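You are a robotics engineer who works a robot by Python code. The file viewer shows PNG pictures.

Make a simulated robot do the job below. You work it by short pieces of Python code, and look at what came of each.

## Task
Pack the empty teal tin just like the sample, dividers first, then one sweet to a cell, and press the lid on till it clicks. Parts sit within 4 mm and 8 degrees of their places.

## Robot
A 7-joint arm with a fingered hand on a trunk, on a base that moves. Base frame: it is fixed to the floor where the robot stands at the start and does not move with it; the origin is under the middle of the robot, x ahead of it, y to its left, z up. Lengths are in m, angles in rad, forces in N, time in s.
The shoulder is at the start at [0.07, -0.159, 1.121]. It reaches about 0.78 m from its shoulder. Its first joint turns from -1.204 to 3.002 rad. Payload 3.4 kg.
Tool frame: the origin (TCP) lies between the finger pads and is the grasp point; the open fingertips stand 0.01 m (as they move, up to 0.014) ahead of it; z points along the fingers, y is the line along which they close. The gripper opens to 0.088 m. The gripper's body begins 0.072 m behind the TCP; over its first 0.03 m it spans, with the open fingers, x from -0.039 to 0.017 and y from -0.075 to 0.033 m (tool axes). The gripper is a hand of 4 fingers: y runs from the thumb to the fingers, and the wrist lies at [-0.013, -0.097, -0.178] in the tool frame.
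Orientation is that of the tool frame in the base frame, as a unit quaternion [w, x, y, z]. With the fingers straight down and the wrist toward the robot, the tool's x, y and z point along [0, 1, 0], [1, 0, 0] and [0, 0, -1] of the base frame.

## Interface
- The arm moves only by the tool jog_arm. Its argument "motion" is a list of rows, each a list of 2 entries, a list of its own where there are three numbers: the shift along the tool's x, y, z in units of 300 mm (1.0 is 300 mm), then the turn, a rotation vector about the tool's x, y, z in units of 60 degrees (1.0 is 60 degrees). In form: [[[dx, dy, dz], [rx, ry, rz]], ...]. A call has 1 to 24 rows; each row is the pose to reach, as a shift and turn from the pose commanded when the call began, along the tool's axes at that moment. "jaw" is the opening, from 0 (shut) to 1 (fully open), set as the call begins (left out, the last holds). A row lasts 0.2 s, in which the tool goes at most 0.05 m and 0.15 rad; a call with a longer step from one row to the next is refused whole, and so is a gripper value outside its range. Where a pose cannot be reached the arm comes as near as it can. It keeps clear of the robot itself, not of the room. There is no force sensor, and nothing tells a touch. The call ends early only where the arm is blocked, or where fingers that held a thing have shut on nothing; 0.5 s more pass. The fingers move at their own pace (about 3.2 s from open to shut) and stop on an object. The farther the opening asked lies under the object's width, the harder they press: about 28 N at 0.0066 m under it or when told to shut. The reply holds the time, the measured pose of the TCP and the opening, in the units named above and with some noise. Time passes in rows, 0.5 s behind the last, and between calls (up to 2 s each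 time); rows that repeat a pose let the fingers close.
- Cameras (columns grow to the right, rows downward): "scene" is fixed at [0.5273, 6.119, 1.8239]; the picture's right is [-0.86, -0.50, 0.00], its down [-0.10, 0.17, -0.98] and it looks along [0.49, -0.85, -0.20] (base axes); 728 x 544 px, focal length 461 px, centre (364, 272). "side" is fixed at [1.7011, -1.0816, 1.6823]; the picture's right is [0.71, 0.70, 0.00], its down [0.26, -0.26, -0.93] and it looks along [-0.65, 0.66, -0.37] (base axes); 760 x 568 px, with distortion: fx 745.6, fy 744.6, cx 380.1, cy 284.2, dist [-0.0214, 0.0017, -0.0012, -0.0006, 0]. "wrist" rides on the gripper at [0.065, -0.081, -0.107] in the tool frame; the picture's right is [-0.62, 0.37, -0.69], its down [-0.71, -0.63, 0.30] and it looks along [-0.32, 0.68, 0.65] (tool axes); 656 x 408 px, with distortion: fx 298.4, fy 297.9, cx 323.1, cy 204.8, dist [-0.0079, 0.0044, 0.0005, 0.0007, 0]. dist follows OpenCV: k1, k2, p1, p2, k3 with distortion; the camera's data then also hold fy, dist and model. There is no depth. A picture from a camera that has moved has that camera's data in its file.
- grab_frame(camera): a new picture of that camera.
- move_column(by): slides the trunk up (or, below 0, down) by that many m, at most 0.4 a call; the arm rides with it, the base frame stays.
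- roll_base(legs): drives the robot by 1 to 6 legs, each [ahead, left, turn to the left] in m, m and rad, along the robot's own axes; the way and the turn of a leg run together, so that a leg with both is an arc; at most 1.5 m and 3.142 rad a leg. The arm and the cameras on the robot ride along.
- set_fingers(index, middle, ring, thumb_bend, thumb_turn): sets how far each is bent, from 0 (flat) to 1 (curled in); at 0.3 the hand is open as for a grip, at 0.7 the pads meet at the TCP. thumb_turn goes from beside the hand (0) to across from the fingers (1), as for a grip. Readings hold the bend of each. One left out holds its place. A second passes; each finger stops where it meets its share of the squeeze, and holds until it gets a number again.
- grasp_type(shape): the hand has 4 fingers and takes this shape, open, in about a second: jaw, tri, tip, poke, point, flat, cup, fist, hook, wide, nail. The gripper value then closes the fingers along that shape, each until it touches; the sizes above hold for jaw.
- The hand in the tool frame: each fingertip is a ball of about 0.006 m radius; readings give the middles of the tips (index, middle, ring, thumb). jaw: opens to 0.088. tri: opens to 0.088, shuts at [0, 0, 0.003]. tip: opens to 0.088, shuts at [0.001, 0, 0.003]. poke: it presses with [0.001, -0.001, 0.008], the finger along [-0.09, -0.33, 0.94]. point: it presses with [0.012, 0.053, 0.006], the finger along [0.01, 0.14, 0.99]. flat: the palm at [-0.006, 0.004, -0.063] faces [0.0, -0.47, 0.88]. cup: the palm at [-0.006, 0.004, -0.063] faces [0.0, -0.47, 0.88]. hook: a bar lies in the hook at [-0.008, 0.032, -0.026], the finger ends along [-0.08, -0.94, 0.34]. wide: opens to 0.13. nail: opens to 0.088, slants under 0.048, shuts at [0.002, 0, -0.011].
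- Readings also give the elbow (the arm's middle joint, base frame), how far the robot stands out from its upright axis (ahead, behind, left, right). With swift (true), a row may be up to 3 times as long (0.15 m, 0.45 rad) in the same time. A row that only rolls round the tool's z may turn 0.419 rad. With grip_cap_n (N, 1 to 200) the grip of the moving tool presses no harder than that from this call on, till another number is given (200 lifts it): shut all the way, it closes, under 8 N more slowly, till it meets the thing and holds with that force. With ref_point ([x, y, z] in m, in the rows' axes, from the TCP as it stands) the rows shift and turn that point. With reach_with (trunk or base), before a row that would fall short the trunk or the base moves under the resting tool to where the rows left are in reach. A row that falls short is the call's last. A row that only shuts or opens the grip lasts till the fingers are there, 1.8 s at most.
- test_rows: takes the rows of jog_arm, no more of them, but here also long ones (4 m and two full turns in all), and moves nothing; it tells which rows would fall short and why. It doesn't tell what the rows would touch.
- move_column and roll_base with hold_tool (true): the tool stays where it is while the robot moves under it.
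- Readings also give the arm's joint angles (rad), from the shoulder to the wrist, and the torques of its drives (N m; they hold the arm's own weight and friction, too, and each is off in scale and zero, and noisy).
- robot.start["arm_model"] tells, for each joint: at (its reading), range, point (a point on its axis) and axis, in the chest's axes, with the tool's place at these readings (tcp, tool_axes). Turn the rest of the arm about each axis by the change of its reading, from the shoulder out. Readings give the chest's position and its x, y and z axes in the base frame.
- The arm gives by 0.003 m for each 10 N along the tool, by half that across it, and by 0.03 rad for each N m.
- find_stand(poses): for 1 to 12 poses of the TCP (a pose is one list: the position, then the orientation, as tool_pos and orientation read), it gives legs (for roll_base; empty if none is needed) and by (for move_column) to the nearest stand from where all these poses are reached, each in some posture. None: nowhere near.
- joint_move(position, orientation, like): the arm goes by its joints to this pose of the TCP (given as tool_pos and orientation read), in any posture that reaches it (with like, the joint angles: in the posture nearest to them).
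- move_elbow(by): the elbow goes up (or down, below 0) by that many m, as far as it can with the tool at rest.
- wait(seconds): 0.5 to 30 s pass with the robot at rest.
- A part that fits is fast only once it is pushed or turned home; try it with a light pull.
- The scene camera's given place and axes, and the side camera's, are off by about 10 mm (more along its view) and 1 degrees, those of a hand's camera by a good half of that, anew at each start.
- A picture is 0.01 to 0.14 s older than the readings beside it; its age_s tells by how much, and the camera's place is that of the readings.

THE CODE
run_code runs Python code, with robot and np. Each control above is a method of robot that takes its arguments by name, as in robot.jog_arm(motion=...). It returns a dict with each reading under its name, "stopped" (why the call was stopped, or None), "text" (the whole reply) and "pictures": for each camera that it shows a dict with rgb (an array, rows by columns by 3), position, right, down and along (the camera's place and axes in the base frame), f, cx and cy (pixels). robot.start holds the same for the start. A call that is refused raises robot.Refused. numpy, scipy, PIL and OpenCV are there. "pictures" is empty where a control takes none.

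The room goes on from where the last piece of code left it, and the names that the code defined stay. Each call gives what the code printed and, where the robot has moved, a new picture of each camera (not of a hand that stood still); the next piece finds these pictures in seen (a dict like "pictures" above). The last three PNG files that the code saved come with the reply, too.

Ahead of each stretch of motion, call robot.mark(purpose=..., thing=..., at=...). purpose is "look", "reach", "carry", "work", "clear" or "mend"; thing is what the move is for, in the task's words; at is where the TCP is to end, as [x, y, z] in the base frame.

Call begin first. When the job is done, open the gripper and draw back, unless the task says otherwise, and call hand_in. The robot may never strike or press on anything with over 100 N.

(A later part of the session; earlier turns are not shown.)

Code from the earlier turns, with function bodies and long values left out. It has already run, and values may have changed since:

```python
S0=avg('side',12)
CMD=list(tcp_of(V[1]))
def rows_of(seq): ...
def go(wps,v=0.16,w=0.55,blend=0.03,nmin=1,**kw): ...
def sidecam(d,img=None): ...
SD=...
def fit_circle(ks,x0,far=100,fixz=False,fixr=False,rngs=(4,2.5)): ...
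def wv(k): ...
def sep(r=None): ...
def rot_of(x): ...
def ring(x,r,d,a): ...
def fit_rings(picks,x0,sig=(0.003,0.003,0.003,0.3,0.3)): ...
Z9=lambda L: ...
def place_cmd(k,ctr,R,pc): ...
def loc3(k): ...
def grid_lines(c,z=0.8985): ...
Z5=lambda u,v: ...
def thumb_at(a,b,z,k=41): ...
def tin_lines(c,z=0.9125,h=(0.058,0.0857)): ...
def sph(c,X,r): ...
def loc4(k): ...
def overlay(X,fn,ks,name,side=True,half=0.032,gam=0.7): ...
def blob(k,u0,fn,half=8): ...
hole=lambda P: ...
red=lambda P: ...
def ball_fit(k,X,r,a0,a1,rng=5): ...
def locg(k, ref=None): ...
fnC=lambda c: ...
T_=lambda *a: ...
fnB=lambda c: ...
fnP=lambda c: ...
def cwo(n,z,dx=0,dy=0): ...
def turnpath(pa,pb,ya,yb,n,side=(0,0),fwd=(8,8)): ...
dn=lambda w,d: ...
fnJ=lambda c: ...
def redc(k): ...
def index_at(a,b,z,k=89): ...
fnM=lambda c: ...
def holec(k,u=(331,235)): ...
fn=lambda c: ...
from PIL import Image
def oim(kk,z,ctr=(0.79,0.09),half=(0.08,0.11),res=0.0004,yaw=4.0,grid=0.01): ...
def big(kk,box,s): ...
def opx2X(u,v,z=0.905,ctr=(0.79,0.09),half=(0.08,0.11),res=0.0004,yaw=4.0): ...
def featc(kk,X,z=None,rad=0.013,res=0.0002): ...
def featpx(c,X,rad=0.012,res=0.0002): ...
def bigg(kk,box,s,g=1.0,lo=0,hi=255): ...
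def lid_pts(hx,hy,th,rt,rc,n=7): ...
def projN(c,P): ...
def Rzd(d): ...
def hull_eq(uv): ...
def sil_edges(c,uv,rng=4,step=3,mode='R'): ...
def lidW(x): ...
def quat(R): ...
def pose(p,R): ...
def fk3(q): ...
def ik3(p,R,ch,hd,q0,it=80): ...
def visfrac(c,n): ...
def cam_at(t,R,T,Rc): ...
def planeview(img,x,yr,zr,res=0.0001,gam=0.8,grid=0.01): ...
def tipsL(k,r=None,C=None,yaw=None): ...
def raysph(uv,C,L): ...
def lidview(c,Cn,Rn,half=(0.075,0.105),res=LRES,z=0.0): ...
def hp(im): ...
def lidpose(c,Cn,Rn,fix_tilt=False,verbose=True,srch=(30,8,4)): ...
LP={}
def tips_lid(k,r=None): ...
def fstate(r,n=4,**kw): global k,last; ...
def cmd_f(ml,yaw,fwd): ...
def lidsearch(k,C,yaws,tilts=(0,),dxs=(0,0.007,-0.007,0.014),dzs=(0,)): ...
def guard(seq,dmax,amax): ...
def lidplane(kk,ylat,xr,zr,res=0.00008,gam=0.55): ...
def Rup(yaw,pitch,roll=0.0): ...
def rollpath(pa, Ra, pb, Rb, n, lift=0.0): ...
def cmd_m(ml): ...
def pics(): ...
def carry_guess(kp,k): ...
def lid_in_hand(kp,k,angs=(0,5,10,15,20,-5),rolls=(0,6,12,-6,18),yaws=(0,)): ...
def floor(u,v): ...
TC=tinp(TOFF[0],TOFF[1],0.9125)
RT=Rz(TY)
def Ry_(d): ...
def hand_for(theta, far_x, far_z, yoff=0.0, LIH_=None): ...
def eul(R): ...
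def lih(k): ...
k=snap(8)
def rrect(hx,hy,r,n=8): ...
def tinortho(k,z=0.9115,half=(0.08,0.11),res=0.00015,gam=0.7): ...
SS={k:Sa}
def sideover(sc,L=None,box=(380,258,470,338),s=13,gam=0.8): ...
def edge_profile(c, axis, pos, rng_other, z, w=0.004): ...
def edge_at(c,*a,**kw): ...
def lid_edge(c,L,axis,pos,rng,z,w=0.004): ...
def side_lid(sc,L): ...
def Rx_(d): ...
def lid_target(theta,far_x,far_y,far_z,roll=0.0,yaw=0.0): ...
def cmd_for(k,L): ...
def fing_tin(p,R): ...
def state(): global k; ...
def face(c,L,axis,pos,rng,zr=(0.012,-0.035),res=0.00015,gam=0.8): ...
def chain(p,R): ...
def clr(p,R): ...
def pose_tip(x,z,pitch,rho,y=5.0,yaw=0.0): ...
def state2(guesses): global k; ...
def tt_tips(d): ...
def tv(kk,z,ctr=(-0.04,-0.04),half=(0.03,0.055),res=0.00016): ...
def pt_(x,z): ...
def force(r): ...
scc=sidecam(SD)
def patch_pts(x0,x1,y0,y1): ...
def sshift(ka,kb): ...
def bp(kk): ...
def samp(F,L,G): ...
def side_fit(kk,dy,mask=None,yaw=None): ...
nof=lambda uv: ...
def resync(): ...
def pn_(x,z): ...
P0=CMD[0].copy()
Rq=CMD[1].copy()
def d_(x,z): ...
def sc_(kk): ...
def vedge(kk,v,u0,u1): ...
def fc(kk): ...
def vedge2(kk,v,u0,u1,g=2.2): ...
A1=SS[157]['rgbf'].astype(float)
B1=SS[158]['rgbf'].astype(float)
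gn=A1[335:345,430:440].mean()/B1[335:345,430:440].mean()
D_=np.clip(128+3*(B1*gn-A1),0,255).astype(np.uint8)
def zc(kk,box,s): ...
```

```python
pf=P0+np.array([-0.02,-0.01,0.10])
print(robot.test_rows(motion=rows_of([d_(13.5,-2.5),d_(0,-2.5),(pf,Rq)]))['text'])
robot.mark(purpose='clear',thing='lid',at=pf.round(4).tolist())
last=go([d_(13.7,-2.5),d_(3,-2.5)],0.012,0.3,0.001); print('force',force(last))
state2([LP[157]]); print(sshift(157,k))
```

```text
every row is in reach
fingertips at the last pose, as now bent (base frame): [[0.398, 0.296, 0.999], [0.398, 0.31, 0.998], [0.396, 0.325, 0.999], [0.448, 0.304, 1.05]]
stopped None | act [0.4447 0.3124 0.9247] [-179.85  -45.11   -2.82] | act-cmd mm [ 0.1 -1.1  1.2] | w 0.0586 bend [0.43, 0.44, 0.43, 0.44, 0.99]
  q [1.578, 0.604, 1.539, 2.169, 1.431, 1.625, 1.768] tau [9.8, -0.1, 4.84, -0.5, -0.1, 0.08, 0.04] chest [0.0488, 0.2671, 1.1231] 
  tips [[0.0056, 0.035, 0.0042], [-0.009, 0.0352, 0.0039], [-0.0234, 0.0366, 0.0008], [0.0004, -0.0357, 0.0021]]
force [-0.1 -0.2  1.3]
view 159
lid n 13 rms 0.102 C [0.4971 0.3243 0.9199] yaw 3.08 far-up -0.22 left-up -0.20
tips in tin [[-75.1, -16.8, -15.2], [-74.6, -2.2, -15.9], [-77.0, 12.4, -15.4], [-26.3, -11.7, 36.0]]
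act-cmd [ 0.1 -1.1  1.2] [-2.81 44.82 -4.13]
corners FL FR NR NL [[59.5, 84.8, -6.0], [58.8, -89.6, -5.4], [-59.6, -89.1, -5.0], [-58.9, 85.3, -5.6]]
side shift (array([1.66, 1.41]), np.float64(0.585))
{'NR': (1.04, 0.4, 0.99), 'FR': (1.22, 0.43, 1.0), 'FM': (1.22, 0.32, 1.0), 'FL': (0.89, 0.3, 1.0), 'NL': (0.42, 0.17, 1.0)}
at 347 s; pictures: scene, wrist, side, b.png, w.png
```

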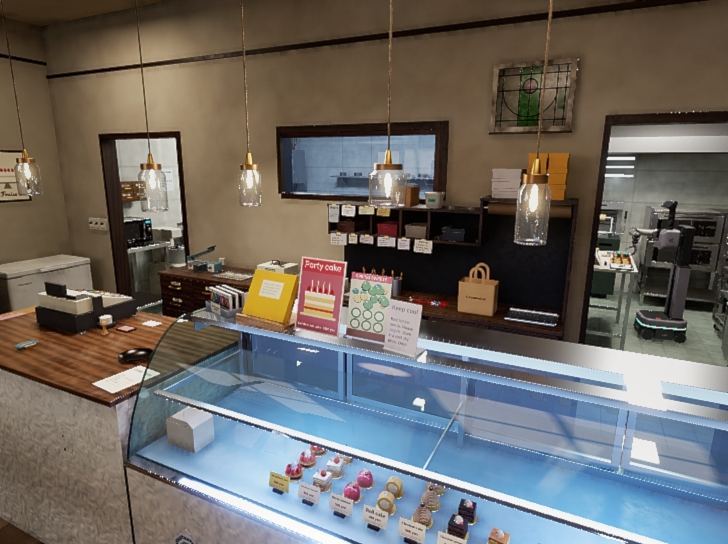

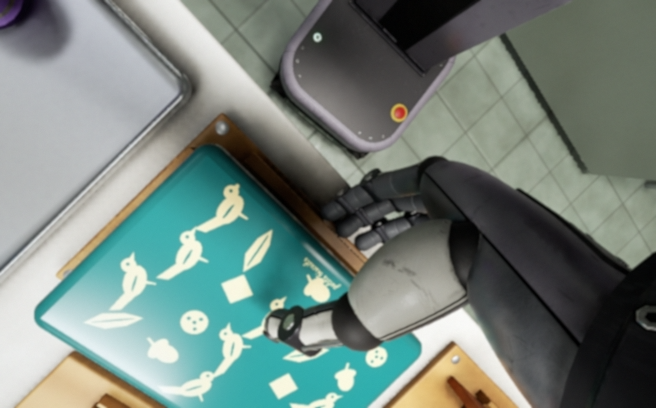

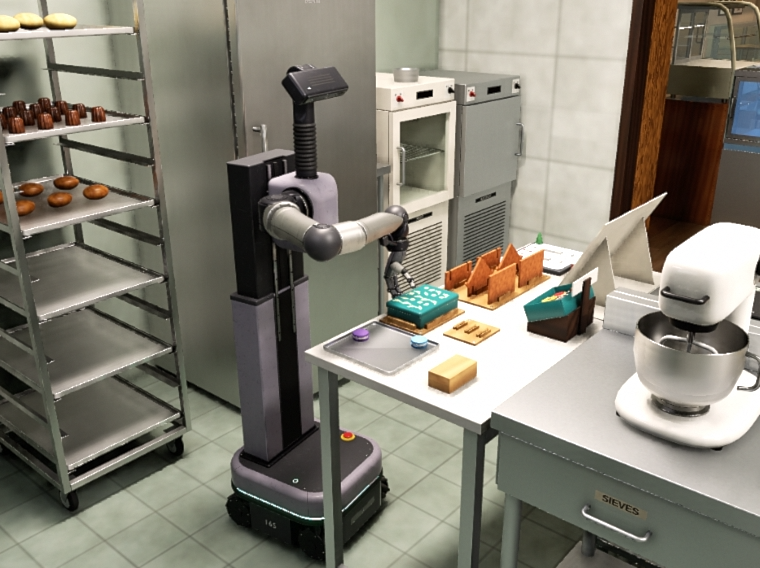

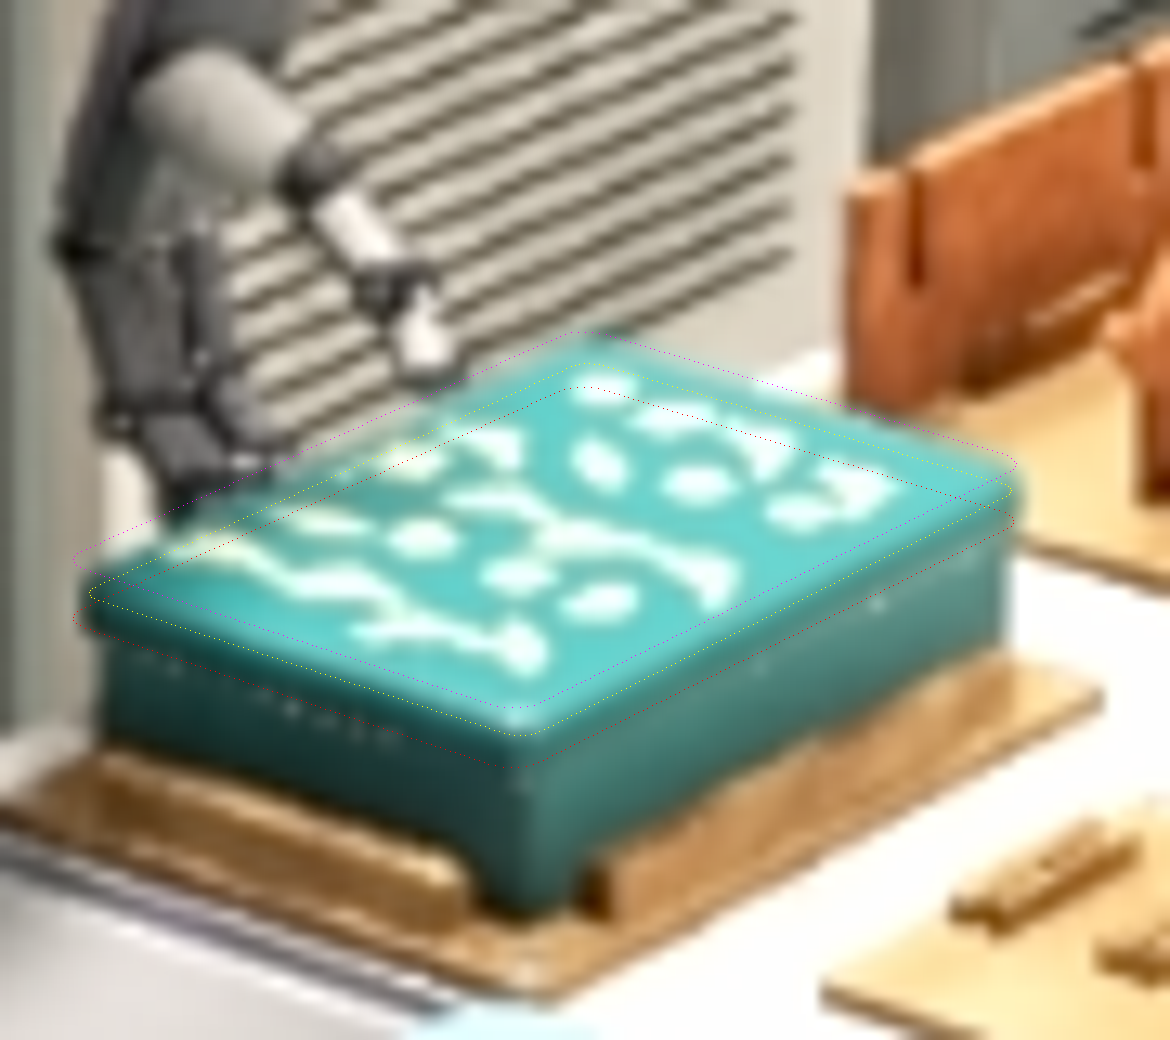

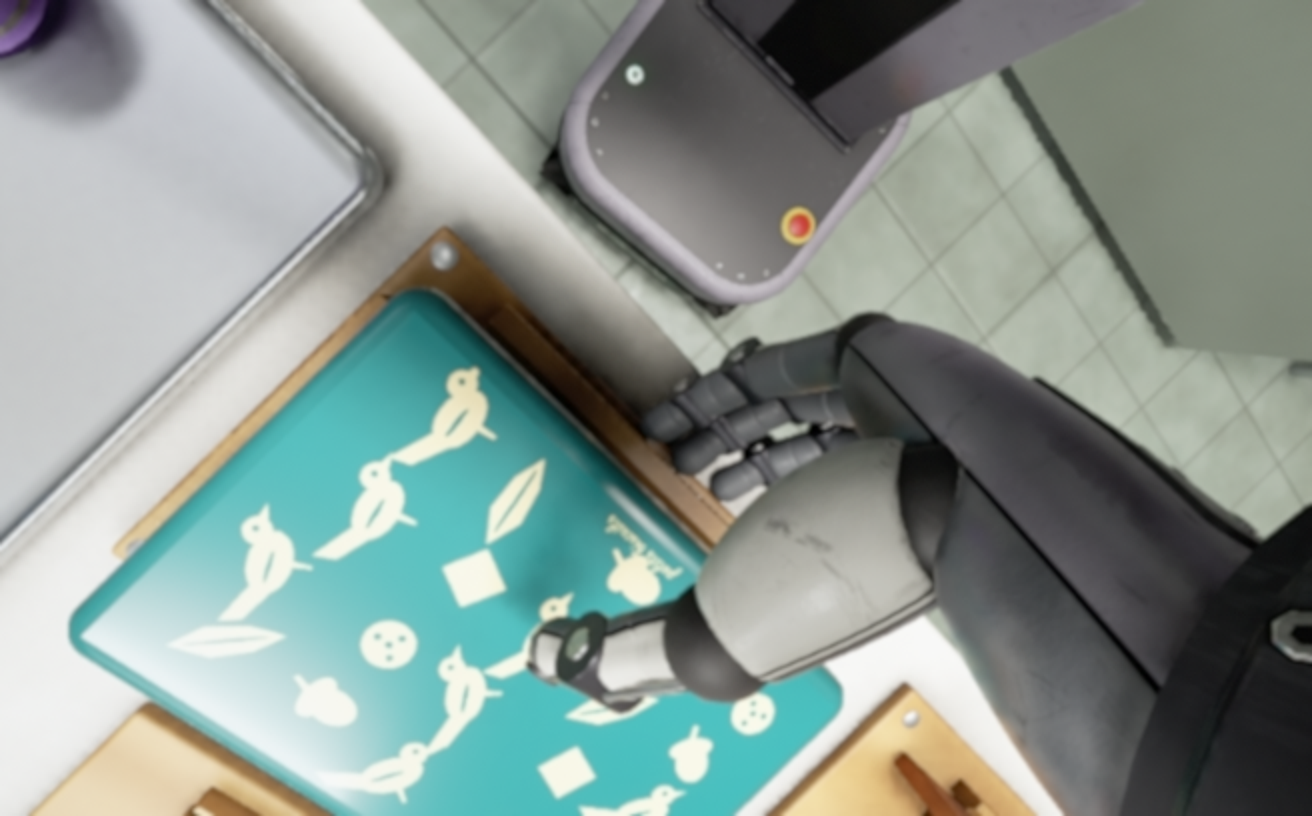

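```python
for kk in (157,158,159):
    I_=SS[kk]['rgbf'].astype(float); h_=(I_[...,0]-I_[...,2])/(I_.sum(-1)+1e-6); o=[]
    for u in range(416,425):
        col=h_[322:332,u]; s=np.arange(0,9,0.01); cc=np.interp(s,np.arange(10),col); o.append(322+s[np.where(cc<0.0)[0][-1]] if (cc<0).any() else np.nan)
    print(kk,'foot outline',np.round(o,2),' FL edge col 457',I_[301:308,457,0].round(), 'col 456',I_[301:308,456,0].round())
```

```text
157 foot outline [323.27 324.59 326.07 326.49 326.63 326.42 326.07 324.88 323.07]  FL edge col 457 [206. 208. 222. 229. 237. 255. 255.] col 456 [102.  99. 104. 109. 113. 122. 147.]
158 foot outline [323.27 324.59 325.98 326.29 326.47 326.36 326.04 324.91 323.11]  FL edge col 457 [154. 157. 162. 179. 206. 231. 240.] col 456 [ 84.  82.  82.  88. 102. 114. 134.]
159 foot outline [323.2  324.49 325.97 326.42 326.74 326.7  326.41 325.7  323.84]  FL edge col 457 [153. 154. 156. 157. 163. 175. 196.] col 456 [ 83.  80.  79.  79.  83.  92. 120.]
at 347 s; pictures: none, as the robot has not moved
```

```python
pf=P0+np.array([-0.015,-0.03,0.15])
robot.mark(purpose='clear',thing='lid',at=pf.round(4).tolist())
print(robot.test_rows(motion=rows_of([(pf,Rq)]))['text'])
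last=go([(CMD[0]+[-0.004,0,0.04],Rq)],0.1,0.3,0.01); assert last['stopped'] is None
last=go([(pf,Rq)],0.1,0.3,0.01,jaw=1.0)
state2([LP[159]]); print(sshift(159,k))
Image.fromarray(np.vstack([np.array(Image.fromarray(np.clip(s_.get('rgbf',s_['rgb']),0,255).astype(np.uint8)).crop((290,230,640,410)).resize((1400,720),Image.BICUBIC)) for s_ in (S0,SS[k])])).save('a.png')
```

```text
every row is in reach
fingertips at the last pose, as now bent (base frame): [[0.405, 0.276, 1.049], [0.404, 0.29, 1.048], [0.401, 0.305, 1.049], [0.453, 0.284, 1.1]]
stopped None | act [0.4404 0.312  0.9639] [-179.66  -45.14   -2.73] | act-cmd mm [-0.2 -1.4  0.4] | w 0.0586 bend [0.43, 0.44, 0.43, 0.44, 0.99]
  q [1.655, 0.604, 1.604, 2.178, 1.545, 1.679, 1.773] tau [10.71, -1.01, 5.25, -1.22, 0.06, 0.22, 0.04] chest [0.0488, 0.2671, 1.1231] 
  tips [[0.0056, 0.035, 0.0042], [-0.009, 0.0352, 0.0039], [-0.0234, 0.0366, 0.0008], [0.0004, -0.0357, 0.0021]]
stopped None | act [0.4287 0.2817 1.0756] [-179.75  -45.13   -2.79] | act-cmd mm [ 2.  -1.6 -0.4] | w 0.1299 bend [0.13, 0.15, 0.12, 0.0, 1.0]
  q [2.033, 0.695, 1.635, 2.157, 1.934, 1.737, 1.684] tau [9.58, -1.07, 4.64, -3.24, 0.0, 0.23, -0.01] chest [0.0481, 0.2657, 1.1214] 
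  tips [[0.0052, 0.0701, -0.0126], [-0.0085, 0.0713, -0.0108], [-0.0235, 0.071, -0.0142], [-0.0004, -0.0711, -0.0136]]
view 160
lid n 15 rms 0.074 C [0.498  0.3243 0.9211] yaw 3.20 far-up -0.40 left-up -0.11
tips in tin [[-129.5, -44.8, 122.7], [-128.3, -31.3, 119.8], [-129.7, -16.1, 121.7], [-30.1, -39.4, 223.0]]
act-cmd [ 2.  -1.6 -0.4] [-2.77 44.81 -4.18]
corners FL FR NR NL [[60.1, 84.9, -4.9], [59.8, -89.5, -4.5], [-58.6, -89.3, -3.7], [-58.3, 85.1, -4.0]]
side shift (array([0.91, 2.24]), np.float64(0.59))
{'NR': (0.15, 0.2, 0.98), 'FR': (0.01, 0.0, 1.0), 'FM': (-0.0, -0.0, 1.0), 'FL': (0.0, 0.0, 1.0), 'NL': (-0.01, 0.0, 1.0)}
at 351 s; pictures: scene, wrist, side, b.png, w.png, a.png
```

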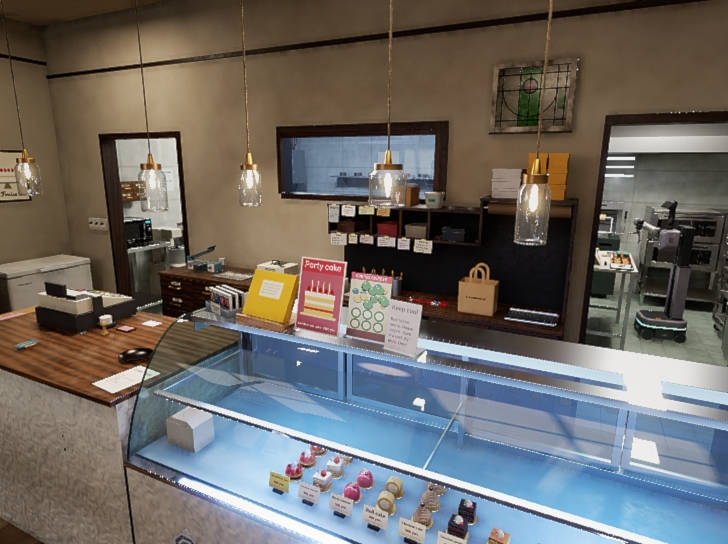

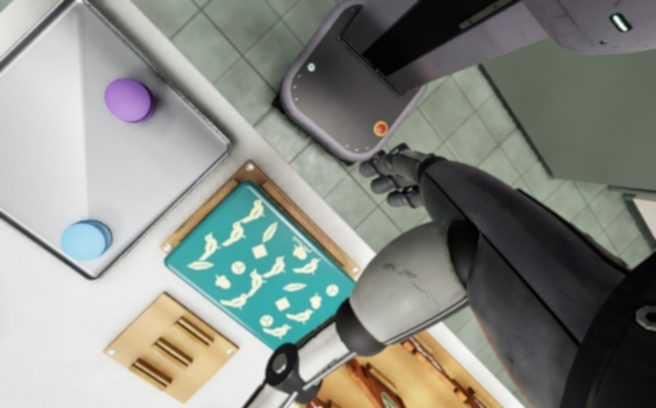

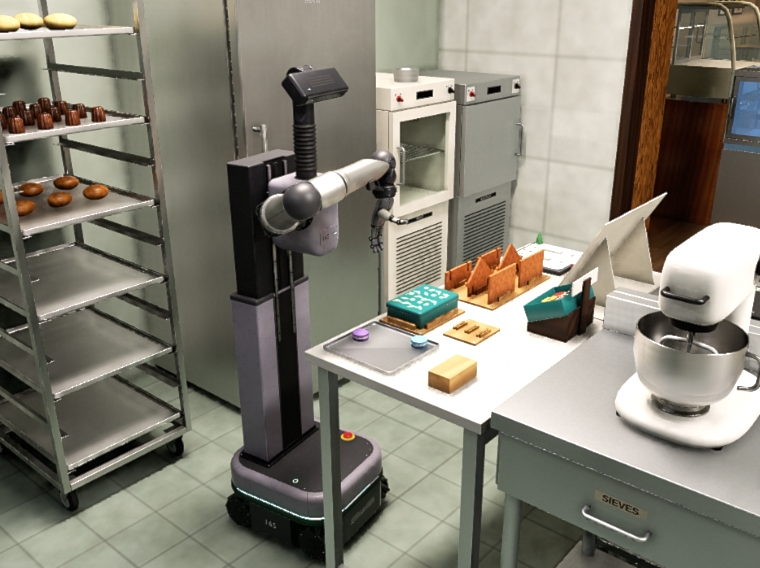

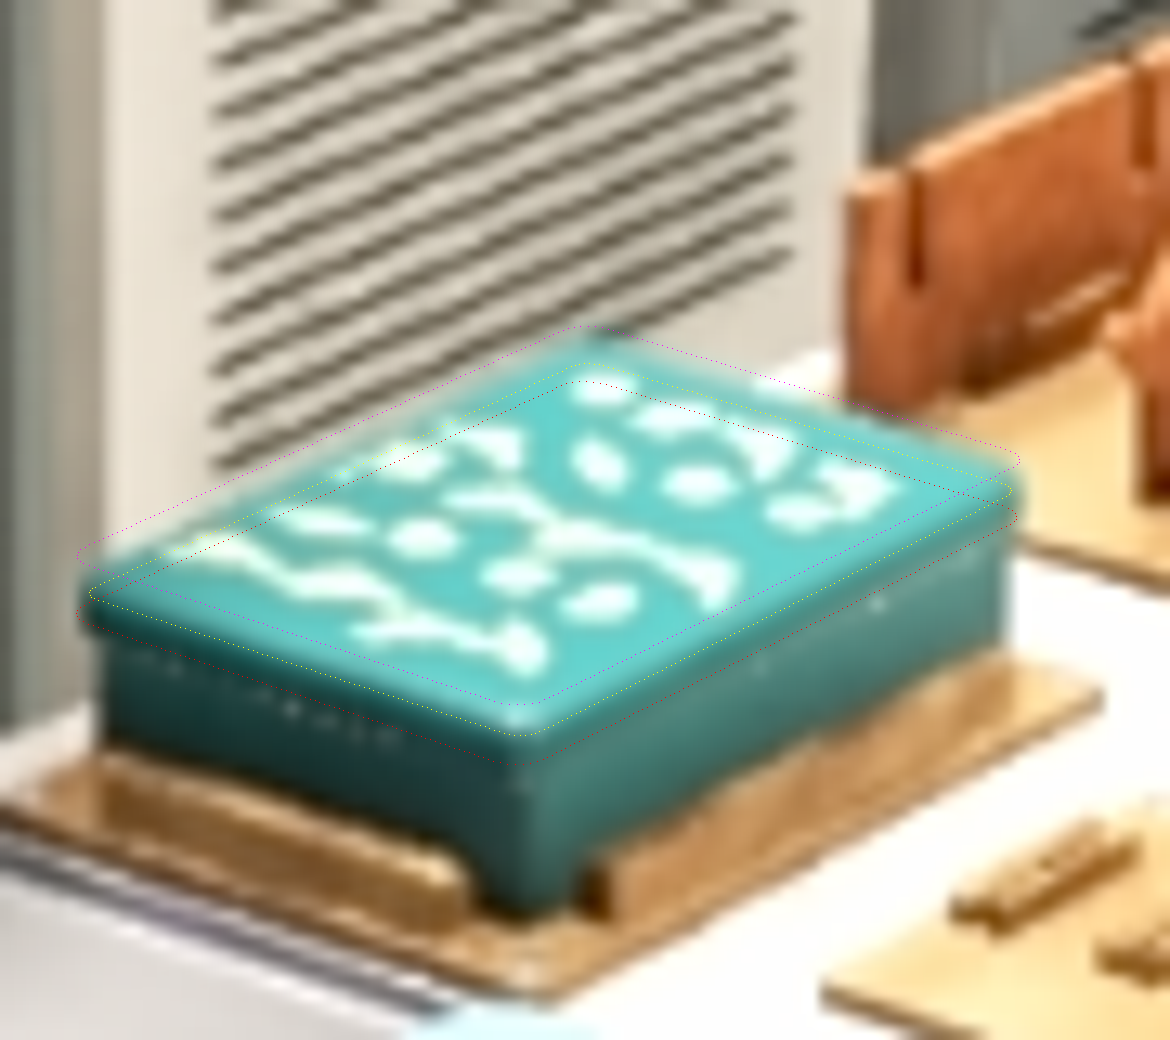

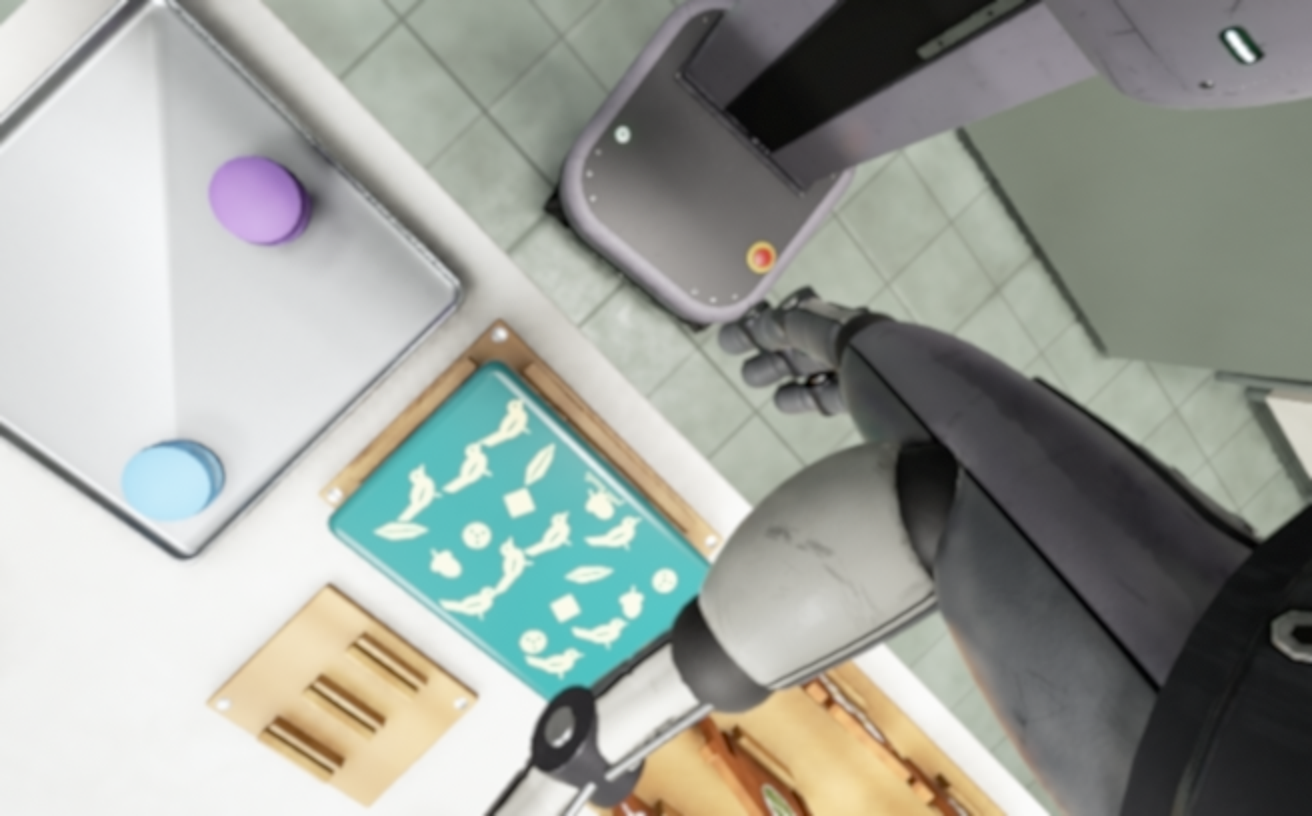

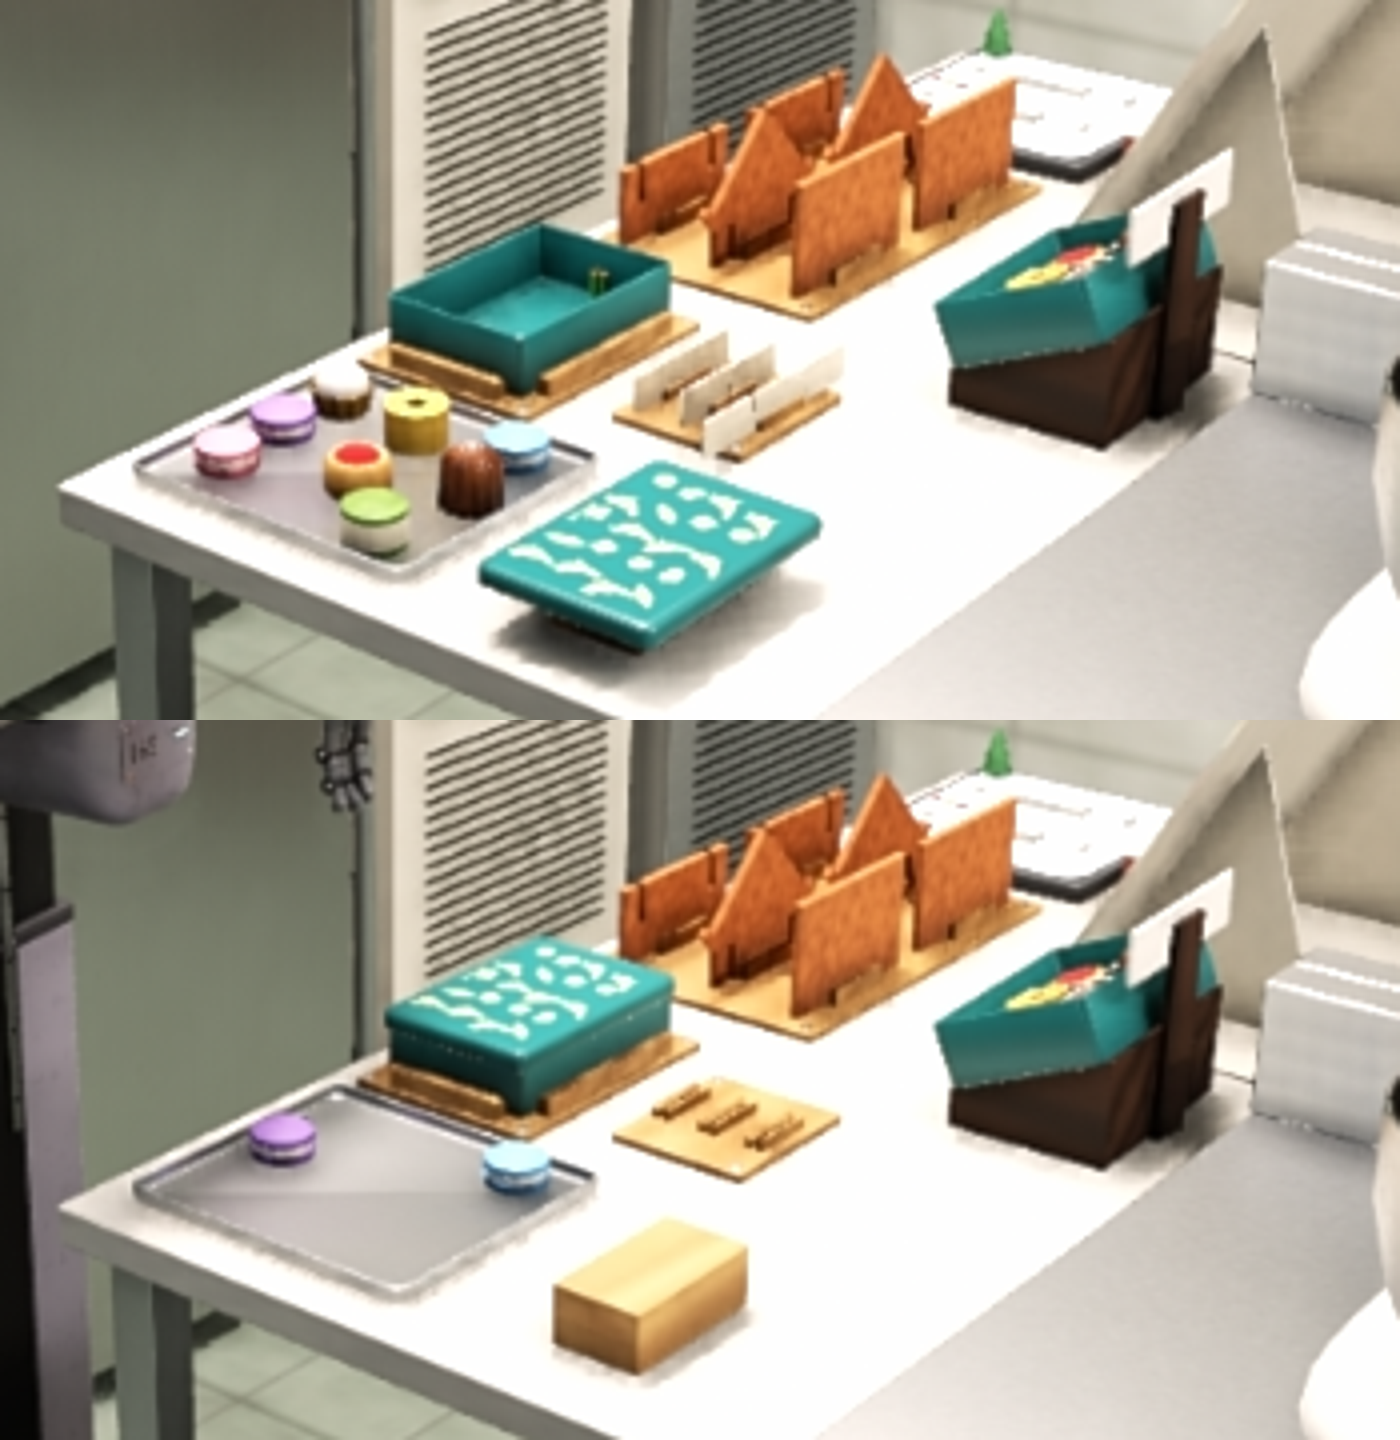

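Request:
hand_in()

```text
Handed in.
```

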